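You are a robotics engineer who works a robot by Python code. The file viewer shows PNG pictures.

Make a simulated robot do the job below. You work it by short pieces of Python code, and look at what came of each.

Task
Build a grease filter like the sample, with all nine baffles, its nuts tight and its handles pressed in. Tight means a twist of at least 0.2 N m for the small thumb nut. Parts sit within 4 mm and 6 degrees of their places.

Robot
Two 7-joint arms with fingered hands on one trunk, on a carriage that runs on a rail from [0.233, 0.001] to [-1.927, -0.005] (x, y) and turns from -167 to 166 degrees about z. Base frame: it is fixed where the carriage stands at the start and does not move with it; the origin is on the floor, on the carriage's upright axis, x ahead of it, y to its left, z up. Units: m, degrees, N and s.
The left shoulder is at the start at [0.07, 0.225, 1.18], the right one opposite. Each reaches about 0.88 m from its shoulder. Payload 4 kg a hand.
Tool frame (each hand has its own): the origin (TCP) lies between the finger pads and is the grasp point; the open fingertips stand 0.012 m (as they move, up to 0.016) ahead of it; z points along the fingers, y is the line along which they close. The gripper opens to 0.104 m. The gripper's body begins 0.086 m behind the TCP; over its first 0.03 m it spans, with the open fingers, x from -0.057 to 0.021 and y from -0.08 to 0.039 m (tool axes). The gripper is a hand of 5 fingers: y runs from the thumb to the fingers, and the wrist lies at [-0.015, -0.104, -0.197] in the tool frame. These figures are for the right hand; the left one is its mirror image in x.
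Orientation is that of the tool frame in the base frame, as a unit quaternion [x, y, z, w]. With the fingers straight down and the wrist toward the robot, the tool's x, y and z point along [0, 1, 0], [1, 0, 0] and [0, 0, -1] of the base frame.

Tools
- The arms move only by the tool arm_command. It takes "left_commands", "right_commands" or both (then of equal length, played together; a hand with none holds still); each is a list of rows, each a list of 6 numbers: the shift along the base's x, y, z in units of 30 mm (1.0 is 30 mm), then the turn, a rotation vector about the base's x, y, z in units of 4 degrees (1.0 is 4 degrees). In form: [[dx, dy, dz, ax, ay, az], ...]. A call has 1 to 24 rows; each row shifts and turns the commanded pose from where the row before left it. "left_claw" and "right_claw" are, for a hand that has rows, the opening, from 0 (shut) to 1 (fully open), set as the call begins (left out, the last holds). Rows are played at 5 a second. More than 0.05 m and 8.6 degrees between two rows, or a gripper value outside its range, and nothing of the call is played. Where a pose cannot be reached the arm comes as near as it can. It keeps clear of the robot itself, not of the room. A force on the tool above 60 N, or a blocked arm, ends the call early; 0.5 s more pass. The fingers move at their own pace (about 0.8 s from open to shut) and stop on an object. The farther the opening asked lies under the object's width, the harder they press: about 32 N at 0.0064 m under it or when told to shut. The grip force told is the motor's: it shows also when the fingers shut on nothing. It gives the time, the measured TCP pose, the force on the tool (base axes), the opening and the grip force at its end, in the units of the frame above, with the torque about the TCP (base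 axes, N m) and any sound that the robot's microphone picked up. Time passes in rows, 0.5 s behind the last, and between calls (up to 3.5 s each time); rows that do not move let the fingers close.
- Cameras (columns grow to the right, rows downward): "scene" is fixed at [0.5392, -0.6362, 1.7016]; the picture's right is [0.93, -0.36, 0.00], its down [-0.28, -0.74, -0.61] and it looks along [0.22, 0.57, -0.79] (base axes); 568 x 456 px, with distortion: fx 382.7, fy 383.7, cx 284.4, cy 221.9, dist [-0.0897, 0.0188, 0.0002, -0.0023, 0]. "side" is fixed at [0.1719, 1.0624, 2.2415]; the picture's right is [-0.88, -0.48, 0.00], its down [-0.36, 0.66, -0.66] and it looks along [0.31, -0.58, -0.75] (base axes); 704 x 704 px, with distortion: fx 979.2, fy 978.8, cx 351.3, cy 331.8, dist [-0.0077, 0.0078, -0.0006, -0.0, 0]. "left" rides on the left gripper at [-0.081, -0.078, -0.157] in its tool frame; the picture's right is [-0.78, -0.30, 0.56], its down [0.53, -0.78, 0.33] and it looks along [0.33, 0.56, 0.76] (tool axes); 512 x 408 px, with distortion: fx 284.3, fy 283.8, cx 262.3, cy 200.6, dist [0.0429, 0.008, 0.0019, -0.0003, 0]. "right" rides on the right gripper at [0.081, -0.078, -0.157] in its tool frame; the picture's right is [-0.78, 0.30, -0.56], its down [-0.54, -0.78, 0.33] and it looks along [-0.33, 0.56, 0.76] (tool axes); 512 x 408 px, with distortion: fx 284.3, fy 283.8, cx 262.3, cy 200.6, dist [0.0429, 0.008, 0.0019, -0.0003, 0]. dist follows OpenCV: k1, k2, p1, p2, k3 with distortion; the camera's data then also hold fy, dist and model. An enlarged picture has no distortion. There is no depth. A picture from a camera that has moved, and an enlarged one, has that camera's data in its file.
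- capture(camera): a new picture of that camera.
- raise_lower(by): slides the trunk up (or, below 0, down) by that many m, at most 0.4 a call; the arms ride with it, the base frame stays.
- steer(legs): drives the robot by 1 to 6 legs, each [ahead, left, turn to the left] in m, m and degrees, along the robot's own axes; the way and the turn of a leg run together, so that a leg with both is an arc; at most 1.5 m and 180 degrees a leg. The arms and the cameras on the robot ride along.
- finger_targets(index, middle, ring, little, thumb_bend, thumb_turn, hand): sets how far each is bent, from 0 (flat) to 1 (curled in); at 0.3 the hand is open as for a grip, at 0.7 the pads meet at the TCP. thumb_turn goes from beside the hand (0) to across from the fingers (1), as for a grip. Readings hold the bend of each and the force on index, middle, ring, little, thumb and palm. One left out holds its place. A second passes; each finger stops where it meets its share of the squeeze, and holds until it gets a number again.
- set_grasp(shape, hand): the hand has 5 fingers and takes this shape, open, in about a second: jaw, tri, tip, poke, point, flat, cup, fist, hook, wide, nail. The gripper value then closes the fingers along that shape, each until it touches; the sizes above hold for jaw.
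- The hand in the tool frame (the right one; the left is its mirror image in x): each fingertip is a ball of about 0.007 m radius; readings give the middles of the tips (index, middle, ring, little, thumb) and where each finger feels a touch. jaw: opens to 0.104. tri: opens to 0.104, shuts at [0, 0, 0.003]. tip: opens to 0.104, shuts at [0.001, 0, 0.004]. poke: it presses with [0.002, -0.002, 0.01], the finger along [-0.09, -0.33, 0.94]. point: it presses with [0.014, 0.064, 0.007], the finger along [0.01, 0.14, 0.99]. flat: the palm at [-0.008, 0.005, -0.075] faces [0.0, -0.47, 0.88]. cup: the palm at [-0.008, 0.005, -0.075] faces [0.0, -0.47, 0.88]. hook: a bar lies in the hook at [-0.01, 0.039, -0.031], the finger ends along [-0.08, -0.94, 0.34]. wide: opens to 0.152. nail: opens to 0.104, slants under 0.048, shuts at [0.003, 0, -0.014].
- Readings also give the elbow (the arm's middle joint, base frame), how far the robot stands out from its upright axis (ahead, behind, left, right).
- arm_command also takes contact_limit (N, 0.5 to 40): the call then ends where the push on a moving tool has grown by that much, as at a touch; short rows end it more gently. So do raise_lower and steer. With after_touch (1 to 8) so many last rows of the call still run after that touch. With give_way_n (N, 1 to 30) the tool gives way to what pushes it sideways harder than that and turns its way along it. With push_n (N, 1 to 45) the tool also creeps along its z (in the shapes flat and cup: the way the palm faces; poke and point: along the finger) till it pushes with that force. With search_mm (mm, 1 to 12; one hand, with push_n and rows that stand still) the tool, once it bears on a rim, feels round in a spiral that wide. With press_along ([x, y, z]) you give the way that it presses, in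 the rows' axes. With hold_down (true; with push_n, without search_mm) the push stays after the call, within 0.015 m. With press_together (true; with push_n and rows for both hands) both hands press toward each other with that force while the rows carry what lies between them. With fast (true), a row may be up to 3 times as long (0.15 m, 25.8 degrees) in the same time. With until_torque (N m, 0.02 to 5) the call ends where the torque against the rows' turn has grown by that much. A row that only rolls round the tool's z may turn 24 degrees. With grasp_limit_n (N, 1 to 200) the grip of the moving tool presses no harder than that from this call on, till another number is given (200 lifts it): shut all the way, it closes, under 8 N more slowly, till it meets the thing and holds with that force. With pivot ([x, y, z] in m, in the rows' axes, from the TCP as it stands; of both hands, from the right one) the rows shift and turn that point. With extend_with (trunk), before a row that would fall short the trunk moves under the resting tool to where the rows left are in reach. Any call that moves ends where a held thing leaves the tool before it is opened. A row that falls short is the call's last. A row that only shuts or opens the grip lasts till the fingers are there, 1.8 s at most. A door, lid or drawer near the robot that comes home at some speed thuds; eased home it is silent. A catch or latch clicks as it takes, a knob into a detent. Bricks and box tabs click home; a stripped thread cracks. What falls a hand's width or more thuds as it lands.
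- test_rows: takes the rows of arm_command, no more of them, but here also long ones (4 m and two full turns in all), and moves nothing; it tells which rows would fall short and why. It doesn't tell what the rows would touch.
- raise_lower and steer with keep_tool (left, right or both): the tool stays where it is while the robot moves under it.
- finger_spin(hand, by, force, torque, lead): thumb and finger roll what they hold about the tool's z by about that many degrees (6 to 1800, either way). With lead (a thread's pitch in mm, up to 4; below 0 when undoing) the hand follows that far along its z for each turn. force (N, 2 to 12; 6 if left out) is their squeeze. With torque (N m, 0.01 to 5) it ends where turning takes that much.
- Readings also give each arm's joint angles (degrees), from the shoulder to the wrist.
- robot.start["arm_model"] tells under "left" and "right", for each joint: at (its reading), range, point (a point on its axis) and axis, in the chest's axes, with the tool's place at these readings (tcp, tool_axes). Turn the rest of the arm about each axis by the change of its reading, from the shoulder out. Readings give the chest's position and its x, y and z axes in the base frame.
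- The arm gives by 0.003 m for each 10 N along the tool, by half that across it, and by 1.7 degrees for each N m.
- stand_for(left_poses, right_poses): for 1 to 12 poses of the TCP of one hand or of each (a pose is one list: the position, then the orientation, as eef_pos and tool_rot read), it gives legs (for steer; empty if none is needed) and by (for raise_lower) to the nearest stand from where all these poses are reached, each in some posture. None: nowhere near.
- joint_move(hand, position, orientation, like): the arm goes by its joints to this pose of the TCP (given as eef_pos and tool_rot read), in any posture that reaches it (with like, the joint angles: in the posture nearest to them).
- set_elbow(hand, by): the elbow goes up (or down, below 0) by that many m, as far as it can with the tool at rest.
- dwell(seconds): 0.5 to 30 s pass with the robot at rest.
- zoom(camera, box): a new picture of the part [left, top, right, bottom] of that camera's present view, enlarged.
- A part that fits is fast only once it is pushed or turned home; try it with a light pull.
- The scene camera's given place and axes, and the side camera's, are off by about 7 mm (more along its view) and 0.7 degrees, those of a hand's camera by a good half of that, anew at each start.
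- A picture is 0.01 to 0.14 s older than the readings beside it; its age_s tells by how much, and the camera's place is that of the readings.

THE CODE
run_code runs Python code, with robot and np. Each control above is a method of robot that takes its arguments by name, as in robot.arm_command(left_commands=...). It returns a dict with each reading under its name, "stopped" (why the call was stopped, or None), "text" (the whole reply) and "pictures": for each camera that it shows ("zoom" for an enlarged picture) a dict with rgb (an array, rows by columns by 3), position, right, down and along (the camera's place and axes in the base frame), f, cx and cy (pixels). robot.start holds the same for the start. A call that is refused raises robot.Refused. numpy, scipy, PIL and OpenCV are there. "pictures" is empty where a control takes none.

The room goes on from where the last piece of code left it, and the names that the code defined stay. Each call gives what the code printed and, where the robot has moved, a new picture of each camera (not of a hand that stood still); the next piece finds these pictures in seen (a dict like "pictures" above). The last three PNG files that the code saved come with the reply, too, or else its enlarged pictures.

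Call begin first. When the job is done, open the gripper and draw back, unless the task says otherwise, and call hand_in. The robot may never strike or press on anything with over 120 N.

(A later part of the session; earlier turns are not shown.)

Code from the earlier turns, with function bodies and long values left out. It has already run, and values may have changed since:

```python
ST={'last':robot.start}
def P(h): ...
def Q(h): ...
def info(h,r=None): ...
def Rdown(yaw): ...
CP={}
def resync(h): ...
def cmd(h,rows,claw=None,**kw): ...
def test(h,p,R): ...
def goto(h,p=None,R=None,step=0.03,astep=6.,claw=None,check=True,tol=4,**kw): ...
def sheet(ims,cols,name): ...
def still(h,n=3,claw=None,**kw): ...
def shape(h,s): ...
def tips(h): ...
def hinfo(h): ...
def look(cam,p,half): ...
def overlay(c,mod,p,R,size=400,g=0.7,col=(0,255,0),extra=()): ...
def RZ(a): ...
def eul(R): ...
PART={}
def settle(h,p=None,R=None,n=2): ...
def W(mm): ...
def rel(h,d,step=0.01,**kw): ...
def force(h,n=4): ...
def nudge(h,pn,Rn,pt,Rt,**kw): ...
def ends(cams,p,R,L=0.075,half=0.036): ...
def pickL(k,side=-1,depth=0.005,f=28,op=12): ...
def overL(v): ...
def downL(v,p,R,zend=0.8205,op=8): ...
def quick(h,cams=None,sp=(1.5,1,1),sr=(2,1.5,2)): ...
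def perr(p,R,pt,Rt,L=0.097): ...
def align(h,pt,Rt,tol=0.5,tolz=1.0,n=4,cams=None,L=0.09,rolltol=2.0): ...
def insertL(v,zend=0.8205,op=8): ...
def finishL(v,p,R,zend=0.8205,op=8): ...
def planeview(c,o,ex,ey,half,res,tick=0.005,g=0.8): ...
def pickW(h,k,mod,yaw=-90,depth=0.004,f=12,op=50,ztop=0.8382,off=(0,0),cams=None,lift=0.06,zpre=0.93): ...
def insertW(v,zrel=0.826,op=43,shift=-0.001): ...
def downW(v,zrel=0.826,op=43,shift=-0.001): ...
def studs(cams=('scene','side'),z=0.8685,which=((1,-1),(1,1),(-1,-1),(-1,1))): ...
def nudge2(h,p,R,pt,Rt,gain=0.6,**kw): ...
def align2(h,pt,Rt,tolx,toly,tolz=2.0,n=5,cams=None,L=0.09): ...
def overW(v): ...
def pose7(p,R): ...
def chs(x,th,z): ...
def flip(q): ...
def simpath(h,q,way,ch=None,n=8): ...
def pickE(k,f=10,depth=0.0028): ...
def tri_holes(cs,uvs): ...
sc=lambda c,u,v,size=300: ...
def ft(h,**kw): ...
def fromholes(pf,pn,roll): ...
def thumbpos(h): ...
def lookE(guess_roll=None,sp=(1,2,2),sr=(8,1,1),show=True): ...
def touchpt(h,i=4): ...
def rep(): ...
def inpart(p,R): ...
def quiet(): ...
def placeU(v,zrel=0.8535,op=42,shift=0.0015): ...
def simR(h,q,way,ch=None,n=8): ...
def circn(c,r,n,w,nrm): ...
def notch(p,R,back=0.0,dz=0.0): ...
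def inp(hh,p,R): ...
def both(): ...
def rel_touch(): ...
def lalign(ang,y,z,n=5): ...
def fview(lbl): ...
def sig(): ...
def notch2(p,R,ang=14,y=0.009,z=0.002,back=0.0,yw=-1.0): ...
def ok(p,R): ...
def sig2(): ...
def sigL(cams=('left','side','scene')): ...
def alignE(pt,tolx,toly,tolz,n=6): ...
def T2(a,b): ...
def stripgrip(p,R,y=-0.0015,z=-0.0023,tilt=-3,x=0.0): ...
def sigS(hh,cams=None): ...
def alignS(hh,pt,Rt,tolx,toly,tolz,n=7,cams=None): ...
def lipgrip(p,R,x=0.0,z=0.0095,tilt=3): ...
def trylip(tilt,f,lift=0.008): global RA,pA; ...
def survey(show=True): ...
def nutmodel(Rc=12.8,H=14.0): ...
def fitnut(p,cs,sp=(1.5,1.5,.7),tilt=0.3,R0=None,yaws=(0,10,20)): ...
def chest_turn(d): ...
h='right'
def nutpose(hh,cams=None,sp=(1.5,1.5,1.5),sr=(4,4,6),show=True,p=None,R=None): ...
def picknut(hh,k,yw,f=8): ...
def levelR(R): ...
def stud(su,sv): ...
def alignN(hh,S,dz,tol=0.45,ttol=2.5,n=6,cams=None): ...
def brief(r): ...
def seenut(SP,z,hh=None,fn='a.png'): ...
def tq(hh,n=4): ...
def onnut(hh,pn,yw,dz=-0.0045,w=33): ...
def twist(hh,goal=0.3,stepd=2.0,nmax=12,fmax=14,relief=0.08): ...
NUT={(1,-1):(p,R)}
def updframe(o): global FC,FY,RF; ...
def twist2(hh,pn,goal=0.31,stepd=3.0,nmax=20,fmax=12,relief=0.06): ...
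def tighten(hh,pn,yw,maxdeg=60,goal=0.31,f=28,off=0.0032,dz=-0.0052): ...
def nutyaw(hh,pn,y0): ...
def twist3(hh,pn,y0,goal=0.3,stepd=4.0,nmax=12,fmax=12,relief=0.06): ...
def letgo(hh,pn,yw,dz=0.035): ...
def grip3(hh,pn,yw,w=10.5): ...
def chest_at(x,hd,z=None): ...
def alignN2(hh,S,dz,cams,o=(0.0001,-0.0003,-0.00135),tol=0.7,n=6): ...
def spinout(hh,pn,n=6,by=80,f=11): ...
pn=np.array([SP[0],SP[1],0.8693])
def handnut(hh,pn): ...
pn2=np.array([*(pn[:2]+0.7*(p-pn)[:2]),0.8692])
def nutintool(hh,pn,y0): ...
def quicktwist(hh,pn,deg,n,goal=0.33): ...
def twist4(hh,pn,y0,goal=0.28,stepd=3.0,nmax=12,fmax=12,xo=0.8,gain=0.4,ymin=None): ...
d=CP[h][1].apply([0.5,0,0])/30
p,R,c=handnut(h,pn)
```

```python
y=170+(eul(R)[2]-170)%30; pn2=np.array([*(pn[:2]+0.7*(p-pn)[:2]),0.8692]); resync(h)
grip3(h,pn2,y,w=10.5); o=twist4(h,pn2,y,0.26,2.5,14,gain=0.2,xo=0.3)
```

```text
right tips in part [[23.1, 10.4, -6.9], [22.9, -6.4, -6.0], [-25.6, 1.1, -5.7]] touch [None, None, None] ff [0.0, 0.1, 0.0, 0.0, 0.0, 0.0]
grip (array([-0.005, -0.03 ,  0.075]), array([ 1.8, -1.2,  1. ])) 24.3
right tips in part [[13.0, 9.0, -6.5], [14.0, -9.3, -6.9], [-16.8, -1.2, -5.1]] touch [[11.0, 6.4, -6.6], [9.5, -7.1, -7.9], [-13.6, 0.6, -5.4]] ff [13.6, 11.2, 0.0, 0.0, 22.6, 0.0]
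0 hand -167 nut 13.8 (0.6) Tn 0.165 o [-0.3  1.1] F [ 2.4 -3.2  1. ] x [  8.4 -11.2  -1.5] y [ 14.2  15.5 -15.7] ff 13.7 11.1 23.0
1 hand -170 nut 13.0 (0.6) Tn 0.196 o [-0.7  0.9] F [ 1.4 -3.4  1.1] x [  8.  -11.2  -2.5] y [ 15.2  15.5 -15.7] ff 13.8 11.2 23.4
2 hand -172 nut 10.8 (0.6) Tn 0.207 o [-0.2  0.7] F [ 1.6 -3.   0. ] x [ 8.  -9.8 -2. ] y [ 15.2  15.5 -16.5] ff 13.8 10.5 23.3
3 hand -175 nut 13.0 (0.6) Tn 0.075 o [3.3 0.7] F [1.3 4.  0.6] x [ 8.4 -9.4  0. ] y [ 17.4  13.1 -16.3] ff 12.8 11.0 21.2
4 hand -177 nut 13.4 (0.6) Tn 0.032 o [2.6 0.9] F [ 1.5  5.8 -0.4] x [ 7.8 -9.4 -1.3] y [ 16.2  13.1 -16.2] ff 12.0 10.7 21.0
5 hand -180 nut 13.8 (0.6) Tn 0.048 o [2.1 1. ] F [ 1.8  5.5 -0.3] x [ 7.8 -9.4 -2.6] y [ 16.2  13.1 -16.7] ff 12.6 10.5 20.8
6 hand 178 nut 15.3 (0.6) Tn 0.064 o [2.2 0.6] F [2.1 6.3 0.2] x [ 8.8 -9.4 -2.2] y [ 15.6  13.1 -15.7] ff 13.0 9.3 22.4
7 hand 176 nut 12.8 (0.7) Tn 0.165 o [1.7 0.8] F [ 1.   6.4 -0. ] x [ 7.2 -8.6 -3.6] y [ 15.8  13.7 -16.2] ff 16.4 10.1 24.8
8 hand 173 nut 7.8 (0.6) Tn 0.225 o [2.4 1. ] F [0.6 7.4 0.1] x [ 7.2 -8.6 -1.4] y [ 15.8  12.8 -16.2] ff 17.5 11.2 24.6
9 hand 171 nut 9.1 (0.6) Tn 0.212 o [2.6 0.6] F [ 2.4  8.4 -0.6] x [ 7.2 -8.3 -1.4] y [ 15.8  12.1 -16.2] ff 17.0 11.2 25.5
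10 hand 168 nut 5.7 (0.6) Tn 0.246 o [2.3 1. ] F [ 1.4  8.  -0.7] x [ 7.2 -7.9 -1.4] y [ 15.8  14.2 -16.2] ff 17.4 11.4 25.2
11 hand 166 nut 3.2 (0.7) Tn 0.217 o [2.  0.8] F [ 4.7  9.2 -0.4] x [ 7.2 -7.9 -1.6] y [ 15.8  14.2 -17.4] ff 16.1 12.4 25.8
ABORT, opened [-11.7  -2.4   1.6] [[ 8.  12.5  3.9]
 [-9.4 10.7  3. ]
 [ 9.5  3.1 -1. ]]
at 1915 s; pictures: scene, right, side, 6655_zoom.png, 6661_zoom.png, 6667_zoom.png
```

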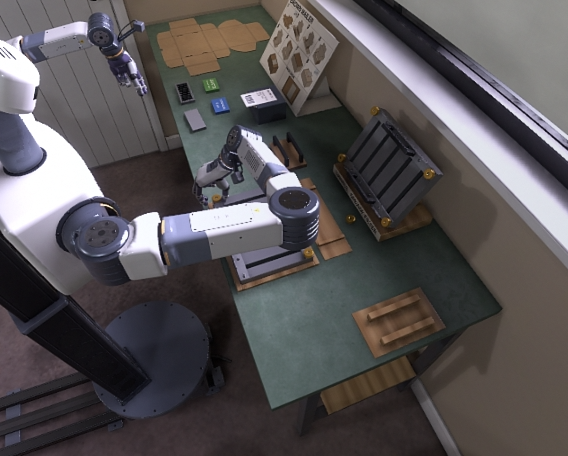

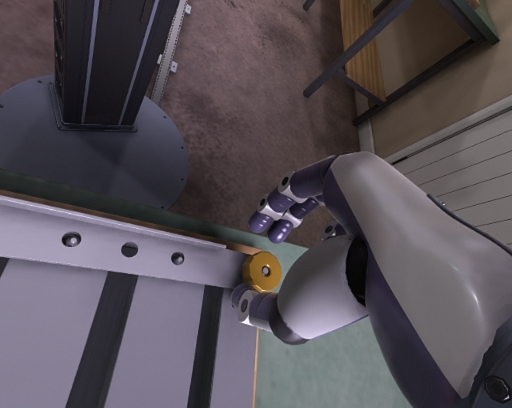

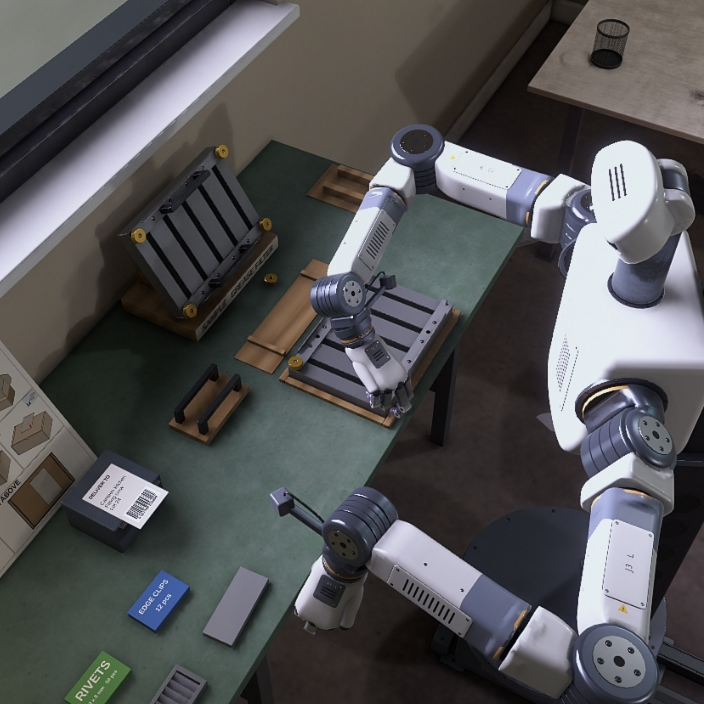

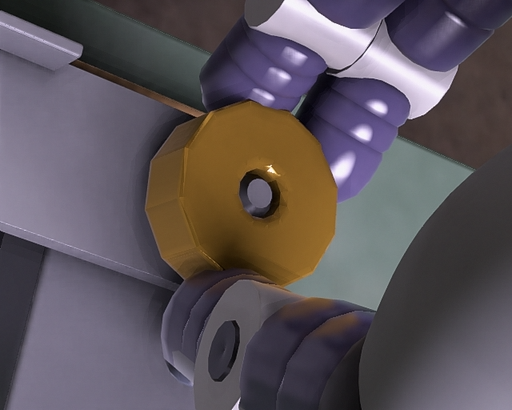

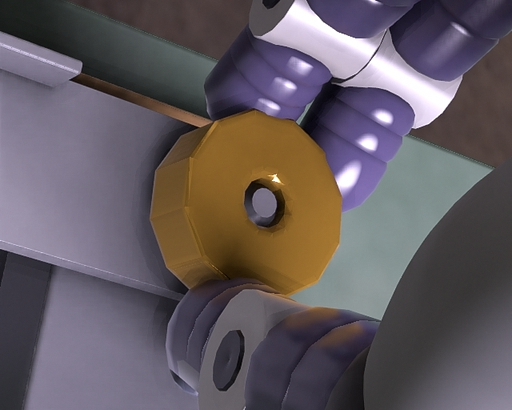

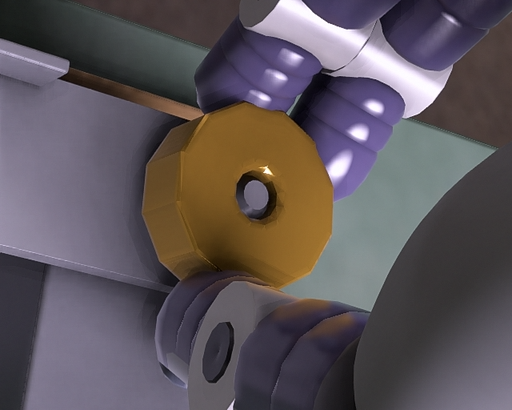

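```python
letgo(h,pn,195,0.025); p,R,c=handnut(h,pn); quiet()
y=178+(eul(R)[2]-178)%30; pn2=np.array([*(pn[:2]+0.7*(p-pn)[:2]),0.8692]); resync(h); print(y)
def twist5(hh,pn,y0,goal=0.28,stepd=3.0,nmax=12,fmax=10,relief=0.04):
    out=[]; o,y0,q=nutintool(hh,pn,y0); F=np.array(ST['last'][hh+'_wrist_force'])
    for i in range(nmax):
        rr=CP[hh][0]-pn; rr[2]=0
        Fx=CP[hh][1].inv().apply(F)[0]; corr=relief*Fx if abs(o[0]-0.5)<1.5 else np.clip(0.25*(o[0]-0.5),-0.5,0.5)
        d=(RZ(-stepd).apply(rr)-rr)/0.03+CP[hh][1].apply([corr,relief*CP[hh][1].inv().apply(F)[1],0])/30
        r=cmd(hh,[[d[0],d[1],0,0,0,-stepd/4]])
        T,F=tq(hh,2); tp_=tips(hh)*1000; ff=ST['last'][hh+'_finger forces']
        Tn=T[2]+np.cross(P(hh)-pn,F)[2]; out.append(Tn)
        if np.linalg.norm(F)>fmax or tp_[0,1]-tp_[4,1]<24 or tp_[4,0]>4.5: still(hh,4,W(36)); resync(hh); print('ABORT, opened',F,tp_[[0,1,4]]); quiet(); return None
        o,y0,q=nutintool(hh,pn,y0); hy=eul(Q(hh)*Rdown(0).inv())[2]
        print(i,'hand %.0f nut %.1f Tn %.3f'%(hy,y0%30,Tn),'o',o[:2].round(1),'F',F,'x',tp_[[0,1,4],0].round(1),'y',tp_[[0,1,4],1].round(1),'ff',ff[0],ff[1],ff[4])
        if len(out)>1 and min(out[-2:])>=goal: break
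    quiet(); return out
def grip4(hh,pn,yw,ws=(19,15.8,12.6)):
    onnut(hh,pn-Rdown(yw).apply([0.0004,0,0]),yw,w=34,dz=-0.0050)
    still(hh,4,W(ws[0]),grasp_limit_n=200)
    for w in ws[1:]: still(hh,3,W(w))
    print('grip',tq(hh,2),ST['last'][hh+'_finger forces'])
grip4(h,pn2,y); o=twist5(h,pn2,y,0.275,3,int((y-146)/3))
```

```text
handnut [ 2.1 -0.3  0.1] [-0.03 -0.15  4.76] [0.58]
184.76
right tips in part [[24.2, 7.8, -4.7], [23.4, -9.6, -5.1], [-24.4, 0.2, -3.6]] touch [None, None, None] ff [0.0, 0.1, 0.1, 0.0, 0.0, 0.0]
grip (array([0.01 , 0.015, 0.09 ]), array([ 1.2, -0.5,  0.7])) [11.8, 7.5, 0.1, 0.0, 14.0, 0.0]
0 hand -178 nut 3.4 Tn 0.059 o [ 1.7 -0.2] F [0.9 1.2 1. ] x [ 8.9 -8.4  0.1] y [ 14.9  14.4 -17.6] ff 10.1 5.7 16.3
1 hand 179 nut 3.8 Tn 0.115 o [ 1.5 -0.4] F [ 1.   2.  -0.4] x [ 9.1 -8.4  0.2] y [ 15.1  13.7 -18.5] ff 9.6 5.8 17.2
2 hand 176 nut 3.7 Tn 0.150 o [ 1.3 -0.6] F [0.7 2.2 0.1] x [ 8.2 -8.4 -1.3] y [ 15.2  13.7 -18.1] ff 10.5 6.4 18.1
3 hand 173 nut 6.0 Tn 0.159 o [ 2.  -0.2] F [ 1.8  3.  -0.2] x [ 8.2 -8.3 -1.3] y [ 15.2  14.2 -18.1] ff 10.9 5.7 17.6
4 hand 170 nut 5.7 Tn 0.172 o [ 2.4 -0. ] F [ 1.2  3.2 -0.2] x [ 8.2 -8.6 -0.3] y [ 15.2  12.8 -16.7] ff 12.1 5.2 18.0
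ABORT, opened [ 1.1  0.8 -0.3] [[  8.2  15.2   4.3]
 [ -9.1  13.9   3.5]
 [  5.5 -17.1   2.5]]
at 1943 s; pictures: scene, right, side, a.png
```

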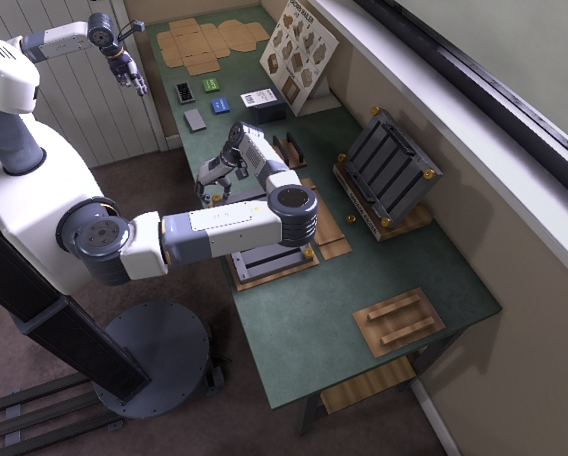

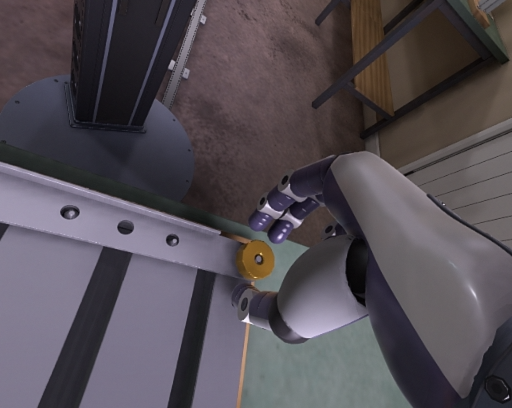

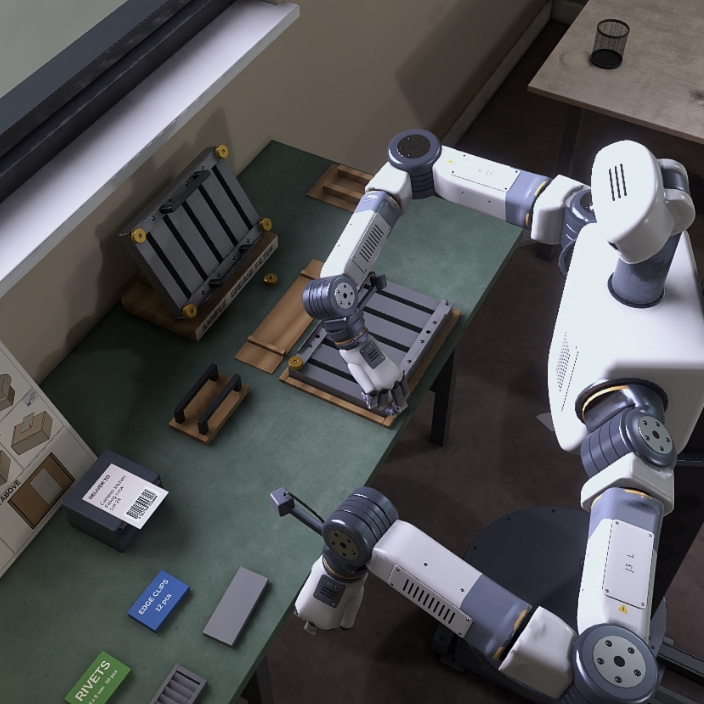

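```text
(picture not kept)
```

```python
letgo(h,pn,200,0.025); p,R,c=handnut(h,pn); quiet()
fl=195+(eul(R)[2]-195)%30; y=fl-17+3; pn2=np.array([*(pn[:2]+0.8*(p-pn)[:2]),0.8692]); resync(h); print(fl,y)
onnut(h,pn2-Rdown(y).apply([0.0042,0,0]),y,w=36,dz=-0.0052); print(nutintool(h,pn2,fl))
still(h,1,grasp_limit_n=10)
ft(h,index=0.655,thumb_bend=0.645); print(tq(h,2)); hinfo(h); print(nutintool(h,pn2,fl))
sheet([overlay(look(h,pn2,0.035),'N',pn2,RZ(fl),450)],1,'a.png')
```

```text
handnut [ 2.9 -1.  -0. ] [-0.06 -0.18  4.47] [0.55]
214.47 200.47
right tips in part [[25.1, 8.6, -4.3], [24.8, -9.0, -5.7], [-26.7, 0.5, -4.9]] touch [None, None, None] ff [0.0, 0.0, 0.0, 0.0, 0.0, 0.0]
(array([ 3.797 ,  0.446 , -1.4791]), np.float64(-144.28), np.float64(0.611245691137113))
(array([-0.015, -0.005, -0.045]), array([3.2, 0.4, 0.8]))
fingers w 0.0225 gf 3.1 bend [0.6, 0.56, 0.95, 0.96, 0.63, 1.0] ff [1.6, 0.0, 0.0, 0.1, 4.7, 0.0] tips [[5.6, 20.4, 4.6], [-9.1, 25.1, 4.4], [-25.0, -7.0, -55.1], [-36.2, -8.0, -62.3], [0.5, -17.4, 3.3]]
(array([ 3.534 ,  0.8022, -1.5863]), np.float64(-146.1), np.float64(0.6109932678243765))
at 1956 s; pictures: scene, right, side, a.png
```

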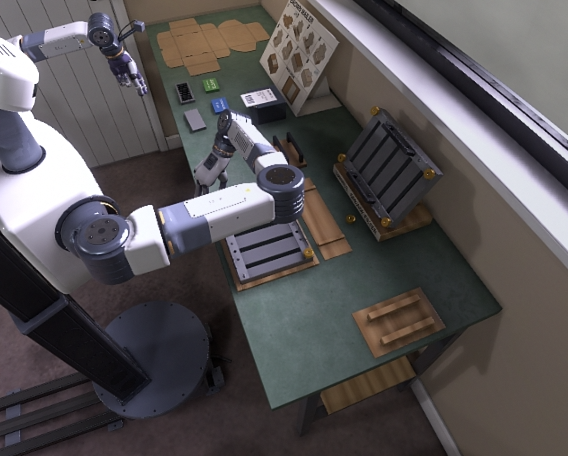

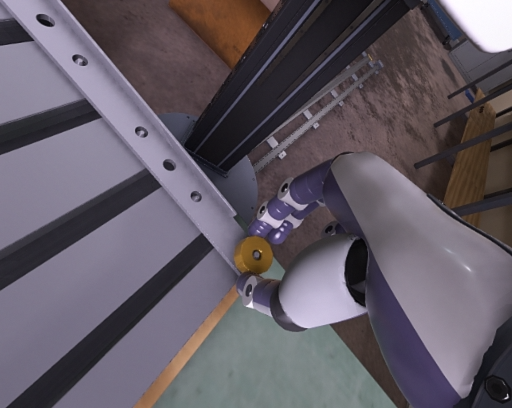

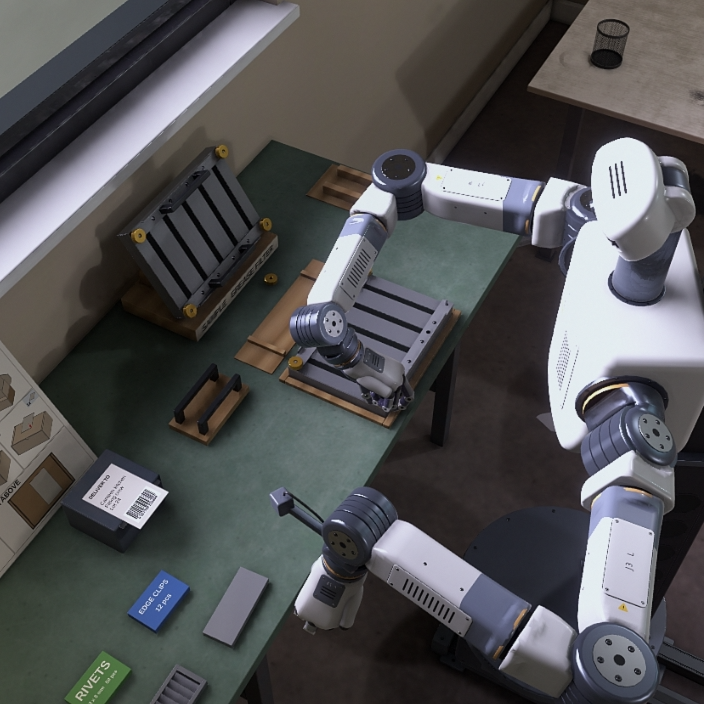

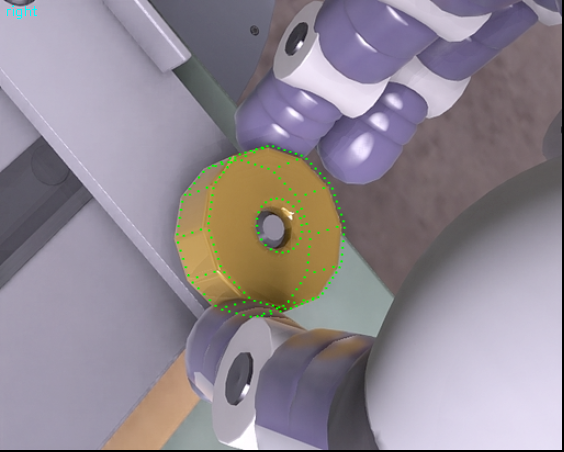

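```python
shape(h,'tri'); still(h,4,W(36)); resync(h); settle(h,n=1)
o,yy,q=nutintool(h,pn2,fl); print(o,yy)
d=CP[h][1].apply([o[0]-3.0,o[1]+0.2,0])/1000; d[2]=0; rel(h,d,0.002); still(h,2); print(nutintool(h,pn2,fl)); inp(h,pn2,RZ(y))
still(h,5,W(19),grasp_limit_n=200); print(tq(h,2),ST['last']['right_finger forces']); 
still(h,3,W(15.5)); print(tq(h,2),ST['last']['right_finger forces'],nutintool(h,pn2,fl))
still(h,3,W(12)); print(tq(h,2),ST['last']['right_finger forces'],nutintool(h,pn2,fl)); hinfo(h)
sheet([overlay(look(h,pn2,0.035),'N',pn2,RZ(fl),450)],1,'a.png')
```

```text
[ 3.7161 -0.3623 -1.1903] -145.7
(array([ 3.0114, -1.1433, -1.3667]), np.float64(-145.65), np.float64(0.6264899735037233))
right tips in part [[25.2, 6.5, -5.4], [25.6, -11.7, -5.4], [-25.2, -2.9, -4.2]] touch [None, None, None] ff [0.1, 0.0, 0.1, 0.1, 0.1, 0.1]
(array([ 0.01 , -0.005, -0.005]), array([-0.2, -0.4,  0.6])) [2.5, 1.3, 0.1, 0.0, 2.9, 0.0]
(array([ 0.01,  0.  , -0.05]), array([ 0.1, -0. ,  0.8])) [4.8, 3.4, 0.0, 0.0, 6.6, 0.0] (array([ 2.9418, -0.7914, -0.9013]), np.float64(-146.23), np.float64(0.5546513537095511))
(array([-0.01,  0.01,  0.  ]), array([ 1.1, -0.1,  0.6])) [14.5, 11.4, 0.1, 0.0, 22.8, 0.1] (array([ 2.6541, -0.3705, -1.6544]), np.float64(-143.73), np.float64(0.5160396269657239))
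tri w 0.0161 gf 16.4 bend [0.64, 0.68, 1.0, 1.0, 0.62, 1.0] ff [14.5, 11.4, 0.1, 0.0, 22.8, 0.1] tips [[8.2, 14.9, 4.8], [-9.8, 12.0, 3.3], [-25.8, -3.5, -66.5], [-37.4, -5.6, -70.5], [0.8, -17.6, 2.7]]
at 1971 s; pictures: scene, right, side, a.png
```

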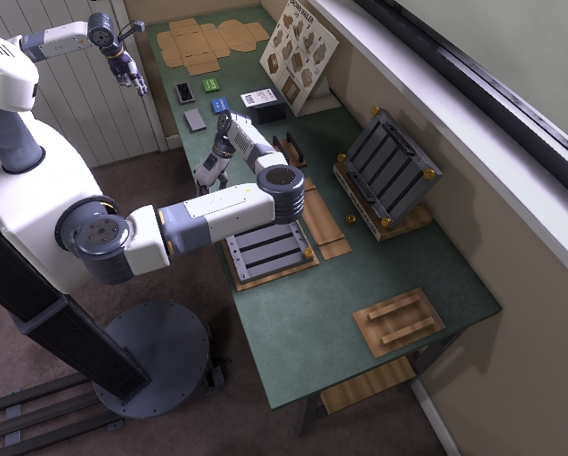

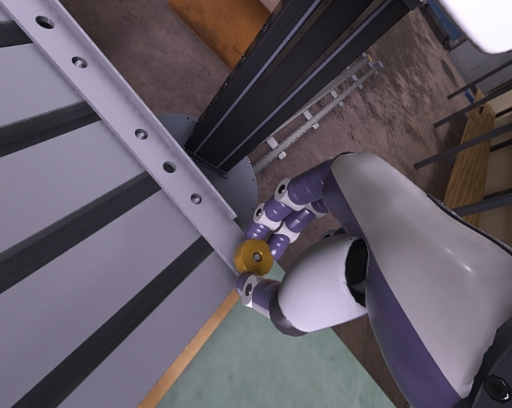

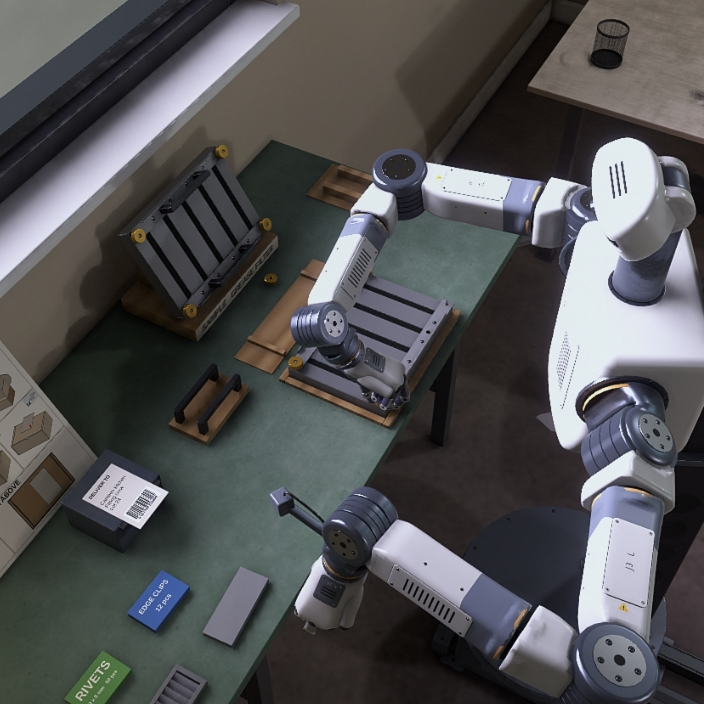

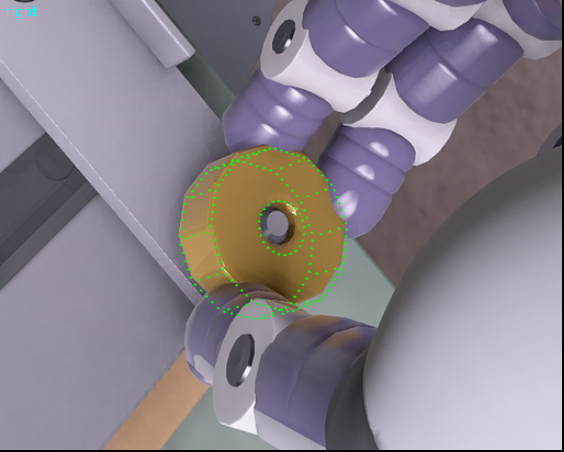

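```python
def twist6(hh,pn,y0,goal=0.28,stepd=3.0,nmax=12,fmax=12,xo=3.0,gain=0.25):
    out=[]; o,y0,q=nutintool(hh,pn,y0); F=np.array(ST['last'][hh+'_wrist_force'])
    for i in range(nmax):
        rr=CP[hh][0]-pn; rr[2]=0; Ft=CP[hh][1].inv().apply(F)
        corr=np.clip(gain*(o[0]-xo),-0.4,0.4) if abs(Ft[0])<6 else 0
        d=(RZ(-stepd).apply(rr)-rr)/0.03+CP[hh][1].apply([corr,0.04*Ft[1],0])/30
        r=cmd(hh,[[d[0],d[1],0,0,0,-stepd/4]])
        T,F=tq(hh,2); tp_=tips(hh)*1000; ff=ST['last'][hh+'_finger forces']
        Tn=T[2]+np.cross(P(hh)-pn,F)[2]; out.append(Tn)
        if np.linalg.norm(F)>fmax or tp_[0,1]-tp_[4,1]<24 or tp_[4,0]>5 or Tn<-0.13: still(hh,4,W(36)); resync(hh); print('ABORT, opened',Tn,F,tp_[[0,1,4]]); quiet(); return None
        o,y0,q=nutintool(hh,pn,y0); hy=eul(Q(hh)*Rdown(0).inv())[2]
        print(i,'hand %.0f nut %.1f Tn %.3f'%(hy,y0%30,Tn),'o',o[:2].round(1),'Ft',CP[hh][1].inv().apply(F).round(1),'x',tp_[[0,1,4],0].round(1),'y',tp_[[0,1,4],1].round(1),'ff',ff[0],ff[1],ff[4])
        if len(out)>1 and min(out[-2:])>=goal: break
    quiet(); return out
still(h,3,W(8.8)); print(tq(h,2),ST['last']['right_finger forces'])
o=twist6(h,pn2,fl,0.28,3,14)
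```

```text
(array([-0.015,  0.04 , -0.06 ]), array([ 0.7, -0.2, -0.4])) [15.9, 14.4, 0.1, 0.1, 22.1, 0.0]
ABORT, opened -0.157071858884692 [0.4 5.6 0. ] [[  8.6  16.4   3.9]
 [ -9.    7.7   1.2]
 [  1.1 -16.7   2.1]]
at 1978 s; pictures: scene, right, side, a.png
```

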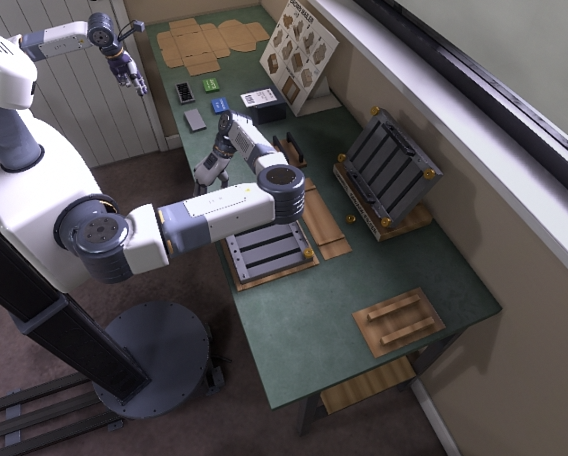

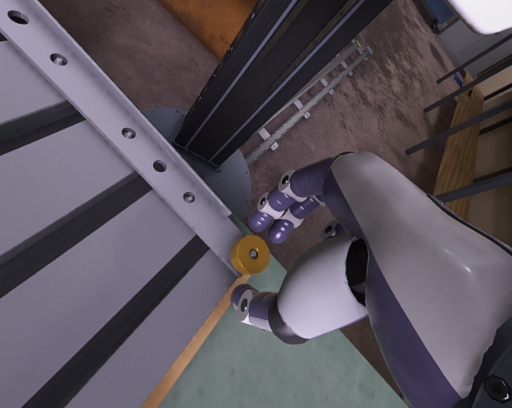

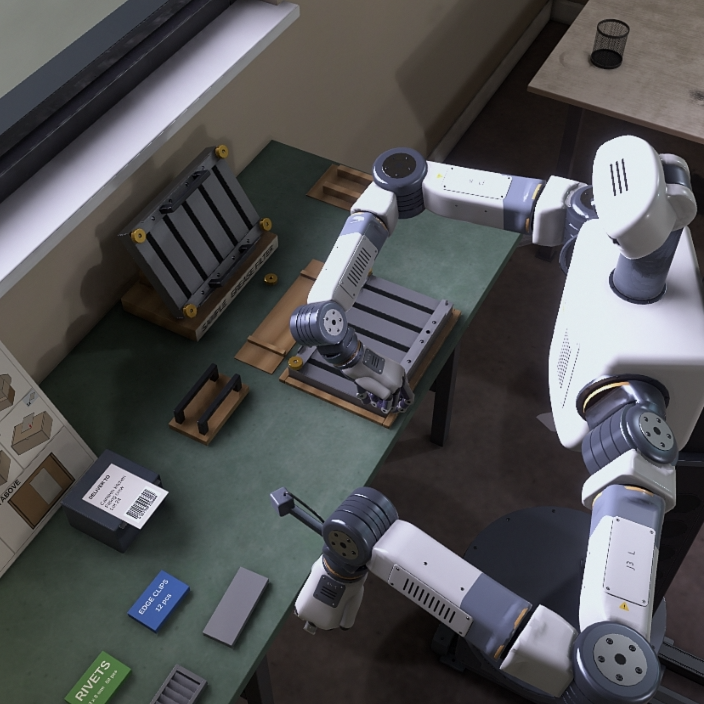

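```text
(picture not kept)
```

```python
letgo(h,pn2,200,0.025); shape(h,'tip'); still(h,4,W(32)); resync(h); settle(h,n=1); p,R,c=handnut(h,pn); 
fl=172+(eul(R)[2]-172)%30; y=fl+7; pn2=np.array([*(pn[:2]+0.8*(p-pn)[:2]),0.8692]); print(fl,y)
def centre(hh,pn,fl,xo,yo=-0.3,n=2):
    for i in range(n):
        o,yy,q=nutintool(hh,pn,fl)
        if abs(o[0]-xo)<0.35 and abs(o[1]-yo)<0.6: break
        d=CP[hh][1].apply([o[0]-xo,o[1]-yo,0])/1000*0.9; d[2]=0; rel(hh,d,0.002,check=False); still(hh,2)
    print('centre',nutintool(hh,pn,fl))
def twist7(hh,pn,y0,goal=0.28,stepd=3.0,nmax=12,fmax=10,xo=0.8,gain=0.25):
    out=[]; o,y0,q=nutintool(hh,pn,y0); F=np.array(ST['last'][hh+'_wrist_force'])
    for i in range(nmax):
        rr=CP[hh][0]-pn; rr[2]=0; Ft=CP[hh][1].inv().apply(F)
        corr=np.clip(gain*(o[0]-xo),-0.4,0.4) if abs(Ft[0])<5 else 0
        d=(RZ(-stepd).apply(rr)-rr)/0.03+CP[hh][1].apply([corr,0.04*Ft[1],0])/30
        r=cmd(hh,[[d[0],d[1],0,0,0,-stepd/4]])
        T,F=tq(hh,2); tp_=tips(hh)*1000; ff=ST['last'][hh+'_finger forces']
        Tn=T[2]+np.cross(P(hh)-pn,F)[2]; out.append(Tn)
        if np.linalg.norm(F)>fmax or tp_[0,1]-tp_[4,1]<26 or tp_[4,0]>5 or Tn<-0.1: still(hh,4,W(33)); resync(hh); print('ABORT, opened',Tn,F,tp_[[0,4]]); quiet(); return None
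        o,y0,q=nutintool(hh,pn,y0); hy=eul(Q(hh)*Rdown(0).inv())[2]
        print(i,'hand %.0f nut %.1f Tn %.3f'%(hy,y0%30,Tn),'o',o[:2].round(1),'Ft',CP[hh][1].inv().apply(F).round(1),'x',tp_[[0,4],0].round(1),'y',tp_[[0,4],1].round(1),'ff',ff[0],ff[4])
        if len(out)>1 and min(out[-2:])>=goal: break
    quiet(); return out
onnut(h,pn2,y,w=32,dz=-0.0052); centre(h,pn2,fl,0.8)
still(h,6,W(12),grasp_limit_n=8); print(tq(h,2),ST['last']['right_finger forces'])
still(h,3,grasp_limit_n=16); print(tq(h,2),ST['last']['right_finger forces'])
o=twist7(h,pn2,fl,0.28,3,12)
```

```text
handnut [ 1.2 -1.4  0. ] [-0.38 -0.13 14.49] [0.52]
194.49 201.49
right tips in part [[23.2, -1.1, -6.0], [-4.0, -9.5, 45.1], [-23.8, -0.7, -5.7]] touch [None, None, None] ff [0.0, 0.0, 0.0, 0.0, 0.0, 0.0]
centre (array([ 1.0722, -0.6081, -2.8324]), np.float64(-165.89), np.float64(0.6092100433179473))
(array([-0.005,  0.02 ,  0.005]), array([1.6, 0.4, 0.2])) [6.9, 0.0, 0.1, 0.0, 8.7, 0.1]
(array([ 0.015,  0.   , -0.02 ]), array([ 1.4,  0.8, -0.2])) [13.7, 0.0, 0.0, 0.1, 15.2, 0.0]
0 hand -162 nut 11.3 Tn 0.036 o [1.  0.1] Ft [-1.3 -1.3  0.5] x [ 1.8 -0.4] y [ 16.1 -16.9] ff 14.1 15.5
1 hand -164 nut 13.8 Tn 0.091 o [0.7 0.4] Ft [-1.7 -0.7 -0.2] x [ 1.1 -0.3] y [ 16.7 -16.2] ff 14.8 16.0
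2 hand -168 nut 12.5 Tn 0.121 o [0.5 0.4] Ft [-1.9 -1.   0.2] x [ 1.4 -1.3] y [ 16.9 -16.6] ff 15.1 16.6
3 hand -170 nut 11.8 Tn 0.187 o [0.2 0. ] Ft [-1.2 -0.7  0.3] x [-0.3 -1.3] y [ 16.4 -16.6] ff 16.5 17.2
4 hand -173 nut 9.1 Tn 0.220 o [ 0.6 -0. ] Ft [-0.2 -0.1 -0.2] x [ 0.6 -0.4] y [ 17.2 -16.6] ff 17.1 17.2
5 hand -176 nut 6.7 Tn 0.220 o [0.8 0. ] Ft [-0.1  0.8  0.2] x [ 0.6 -0.4] y [ 17.2 -16.6] ff 17.4 17.3
6 hand -179 nut 4.1 Tn 0.215 o [0.8 0. ] Ft [ 0.  -0.2  0.2] x [0.6 0.7] y [ 17.2 -18.1] ff 17.3 17.1
7 hand 178 nut 3.2 Tn 0.166 o [1.8 0. ] Ft [-2.2  0.9  0.2] x [0.6 0.7] y [ 17.2 -18.1] ff 15.6 16.8
8 hand 175 nut 2.5 Tn 0.121 o [3.5 0.4] Ft [-7.7  1.1  1.6] x [0.6 0.3] y [ 17.2 -16.9] ff 14.8 15.5
9 hand 172 nut 4.5 Tn 0.065 o [2.8 0.7] Ft [-6.4  1.6  0.2] x [0.6 0.1] y [ 17.2 -16.7] ff 14.7 15.0
10 hand 169 nut 5.8 Tn 0.125 o [3.  0.1] Ft [-5.5  1.3  0. ] x [ 0.6 -0.7] y [ 17.2 -17. ] ff 14.6 14.8
11 hand 165 nut 3.2 Tn 0.169 o [3.1 0.5] Ft [-5.9  1.1 -0.1] x [ 0.6 -0.7] y [ 17.2 -17. ] ff 14.1 15.7
at 2013 s; pictures: scene, right, side, a.png
```

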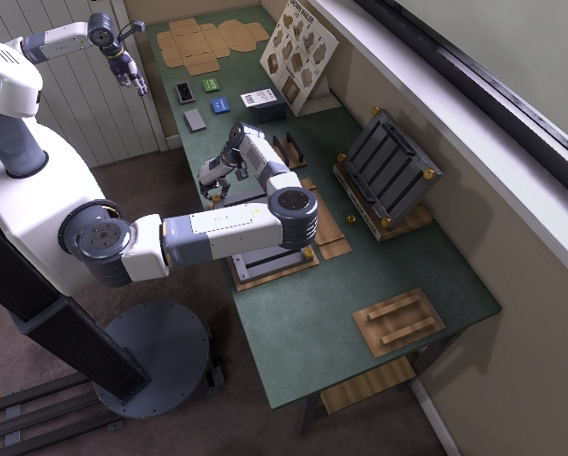

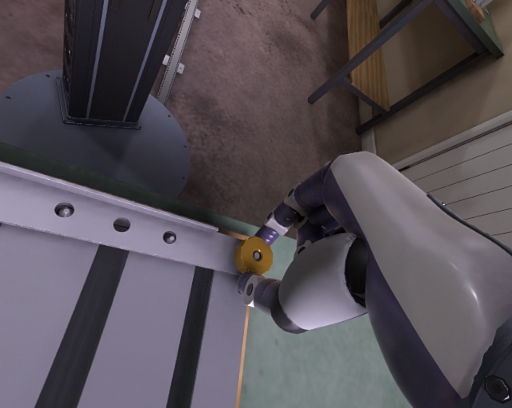

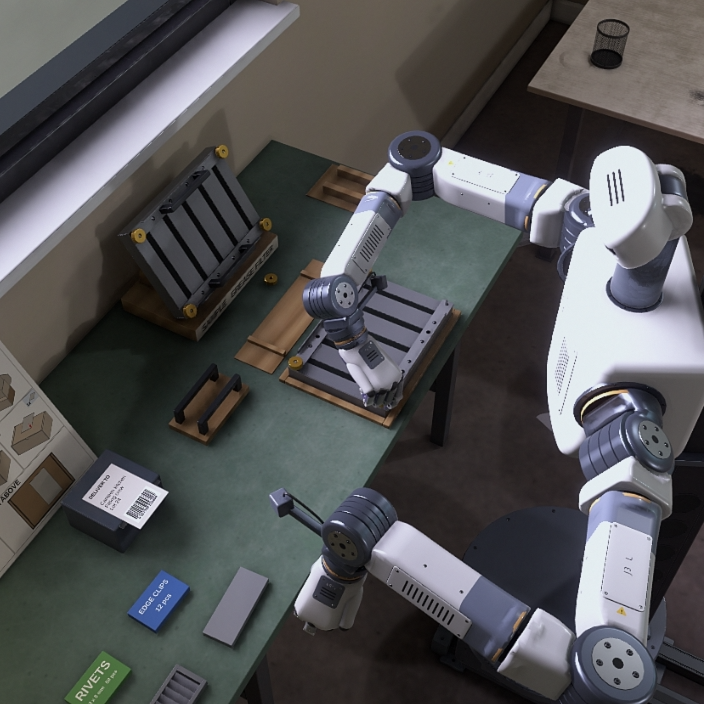

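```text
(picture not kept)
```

```python
def twist8(hh,pn,y0,goal=0.28,stepd=3.0,nmax=12,fmax=9,xo=0.6,gain=0.25):
    out=[]; o,y0,q=nutintool(hh,pn,y0); F=np.array(ST['last'][hh+'_wrist_force'])
    for i in range(nmax):
        rr=CP[hh][0]-pn; rr[2]=0; Ft=CP[hh][1].inv().apply(F)
        corr=np.clip(gain*(o[0]-xo),-0.4,0.4) if abs(Ft[0])<5 else 0
        d=(RZ(-stepd).apply(rr)-rr)/0.03+CP[hh][1].apply([corr,0.04*Ft[1],0])/30
        r=cmd(hh,[[d[0],d[1],0,0,0,-stepd/4]])
        T,F=tq(hh,2); tp_=tips(hh)*1000; ff=ST['last'][hh+'_finger forces']
        Tn=T[2]+np.cross(P(hh)-pn,F)[2]; out.append(Tn)
        if np.linalg.norm(F)>fmax or tp_[0,1]-tp_[4,1]<26 or tp_[4,0]>4 or Tn<-0.08 or Tn<max(out)-0.06: print('slip',round(Tn,3),F,tp_[[0,4]].tolist()); break
        o,y0,q=nutintool(hh,pn,y0); hy=eul(Q(hh)*Rdown(0).inv())[2]
        print(i,'hand %.0f nut %.1f Tn %.3f'%(hy,y0%30,Tn),'o',o[:2].round(1),'Ft',CP[hh][1].inv().apply(F).round(1),'x',tp_[[0,4],0].round(1),'y',tp_[[0,4],1].round(1),'ff',ff[0],ff[4])
        if len(out)>1 and min(out[-2:])>=goal: break
    still(hh,4,W(33)); resync(hh); quiet(); return out
def tipround(hh,pn,lo,f=22,goal=0.275,nmax=14,lead=8,xo=0.6):
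    letgo(hh,pn,lo+15,0.02); p,R,c=handnut(hh,pn); fl=lo-lead+(eul(R)[2]-lo+lead)%30; y=fl+lead; pn2=np.array([*(pn[:2]+0.8*(p-pn)[:2]),0.8692])
    onnut(hh,pn2,y,w=32,dz=-0.0048); centre(hh,pn2,fl,xo)
    still(hh,6,W(12),grasp_limit_n=8); still(hh,2,grasp_limit_n=15)
    cmd(hh,[[0,0,0,0,0,-0.5],[0]*6],grasp_limit_n=f); print(tq(hh,2),ST['last'][hh+'_finger forces'])
    return twist8(hh,pn2,fl,goal,3,nmax,xo=xo)
o=tipround(h,pn2,180)
```

```text
handnut [ 1.6 -0.6  0.1] [ 0.14 -0.06  2.77] [0.57]
right tips in part [[24.1, -0.7, -4.1], [-4.4, -9.8, 48.1], [-24.9, -1.4, -3.3]] touch [None, None, None] ff [0.0, 0.0, 0.1, 0.0, 0.0, 0.0]
centre (array([ 0.8488, -0.4676, -0.9062]), np.float64(-176.44), np.float64(0.5640936450708618))
(array([-0.03,  0.05,  0.03]), array([-1.2, -0.4, -0.3])) [21.5, 0.0, 0.1, 0.0, 20.6, 0.1]
0 hand -174 nut 4.5 Tn 0.060 o [ 0.3 -1.2] Ft [ 0.6 -0.3  0.4] x [ 0.4 -1. ] y [ 15.6 -18.6] ff 21.4 21.2
1 hand -177 nut 2.8 Tn 0.096 o [ 0.2 -0.7] Ft [-0.7  1.5  0.5] x [ 0.4 -2.6] y [ 15.6 -18.8] ff 22.4 20.4
2 hand 180 nut 2.8 Tn 0.182 o [ 0.3 -0.6] Ft [-1.2  2.  -0.2] x [ 2. -1.] y [ 15.1 -17.4] ff 23.0 20.8
3 hand 177 nut 2.7 Tn 0.255 o [ 1.  -0.8] Ft [ 1.1  1.9 -0.4] x [ 2. -1.] y [ 15.1 -17.4] ff 24.3 22.4
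4 hand 174 nut 2.3 Tn 0.344 o [ 0.6 -0.6] Ft [0.2 2.  0.2] x [ 2.  -1.5] y [ 15.1 -19. ] ff 25.7 23.3
slip 0.266 [-2.1  2.8  0.1] [[2.0, 15.100000000000001, 3.9], [3.0, -18.3, 2.7]]
at 2039 s; pictures: scene, right, side, a.png
```

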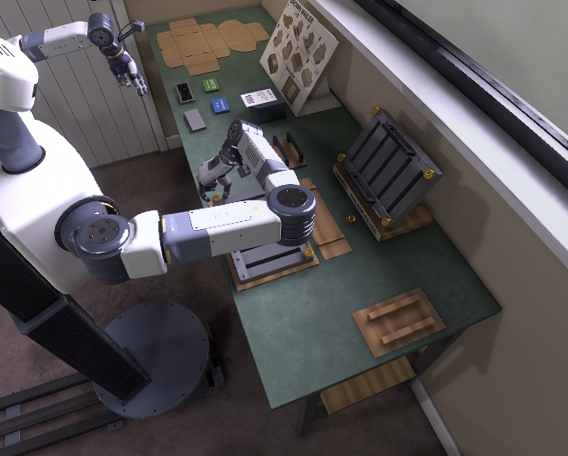

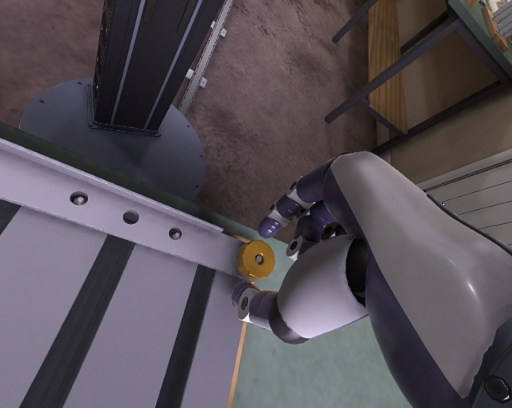

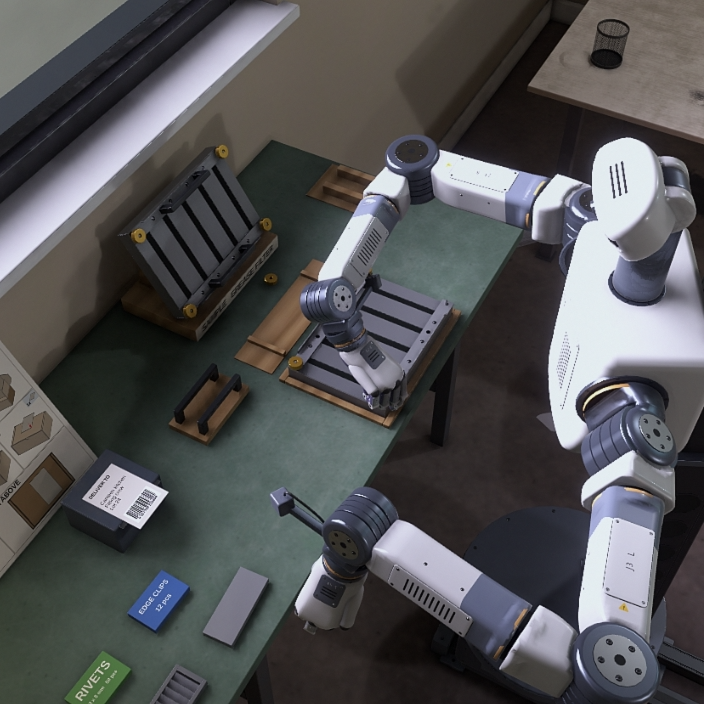

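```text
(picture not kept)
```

```python
letgo(h,pn2,185,0.04); p,R,c=handnut(h,pn); NUT[-1,1]=(p,R)
goto(h,[0.66,0.12,0.95],Rdown(120),step=0.02,astep=6,tol=8); goto(h,[0.74,0.08,0.96],Rdown(50),step=0.02,astep=6,tol=8); goto(h,[0.82,0.02,0.96],Rdown(-20),step=0.02,astep=6,tol=8); info(h)
k='N0'; yw=8.3-90; p,R=PART[k]; Rg=Rdown(yw); g=p+[0,0,-0.0038]-Rg.apply([0,0,0.0032])
print(test(h,g,Rg)['text'][:200])
still(h,1,W(32),grasp_limit_n=8)
goto(h,g+[-0.08,0,0.11],Rg,step=0.02,astep=5,tol=8)
r=goto(h,g+[-0.018,0,0.04],Rg,step=0.008,contact_limit=3,tol=8); assert not r['stopped']
print(settle(h,n=1)); info(h)
cs=[look(c,g+[0.02,0.03,0.08],0.14) for c in ('side','scene')]; sheet([overlay(c,'N',p,R,600) for c in cs],2,'a.png')
```

```text
handnut [ 2.1 -0.6  0.1] [-0.01 -0.04 22.78] [0.64]
right t 2052.2 pos [0.8191 0.0193 0.9598] F [-0.5, 0.0, 0.5] T [-0.01, -0.01, 0.01] w 0.036 gf 0.1 J [107.6, 44.7, -108.5, 112.8, 64.7, -94.0, 112.4] stop None
every row is in reach
right fingertips at the last pose, as now bent (base frame): [[0.964, -0.084, 0.83], [0.951, -0.058, 0.882], [0.935, -0.057, 0.89], [0.924, -0.056, 0.896], [0.957, -0.036, 0.831]
(array([ 1.0207, -0.7336, -0.8527]), array([-0.0124,  0.1457,  0.1144]))
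right t 2061.5 pos [ 0.9419 -0.0608  0.8728] F [0.0, -0.8, -0.5] T [0.0, -0.01, 0.02] w 0.0345 gf 0.0 J [97.2, 32.1, -117.2, 65.5, 81.0, -99.3, 138.1] stop None
at 2062 s; pictures: scene, right, side, a.png
```

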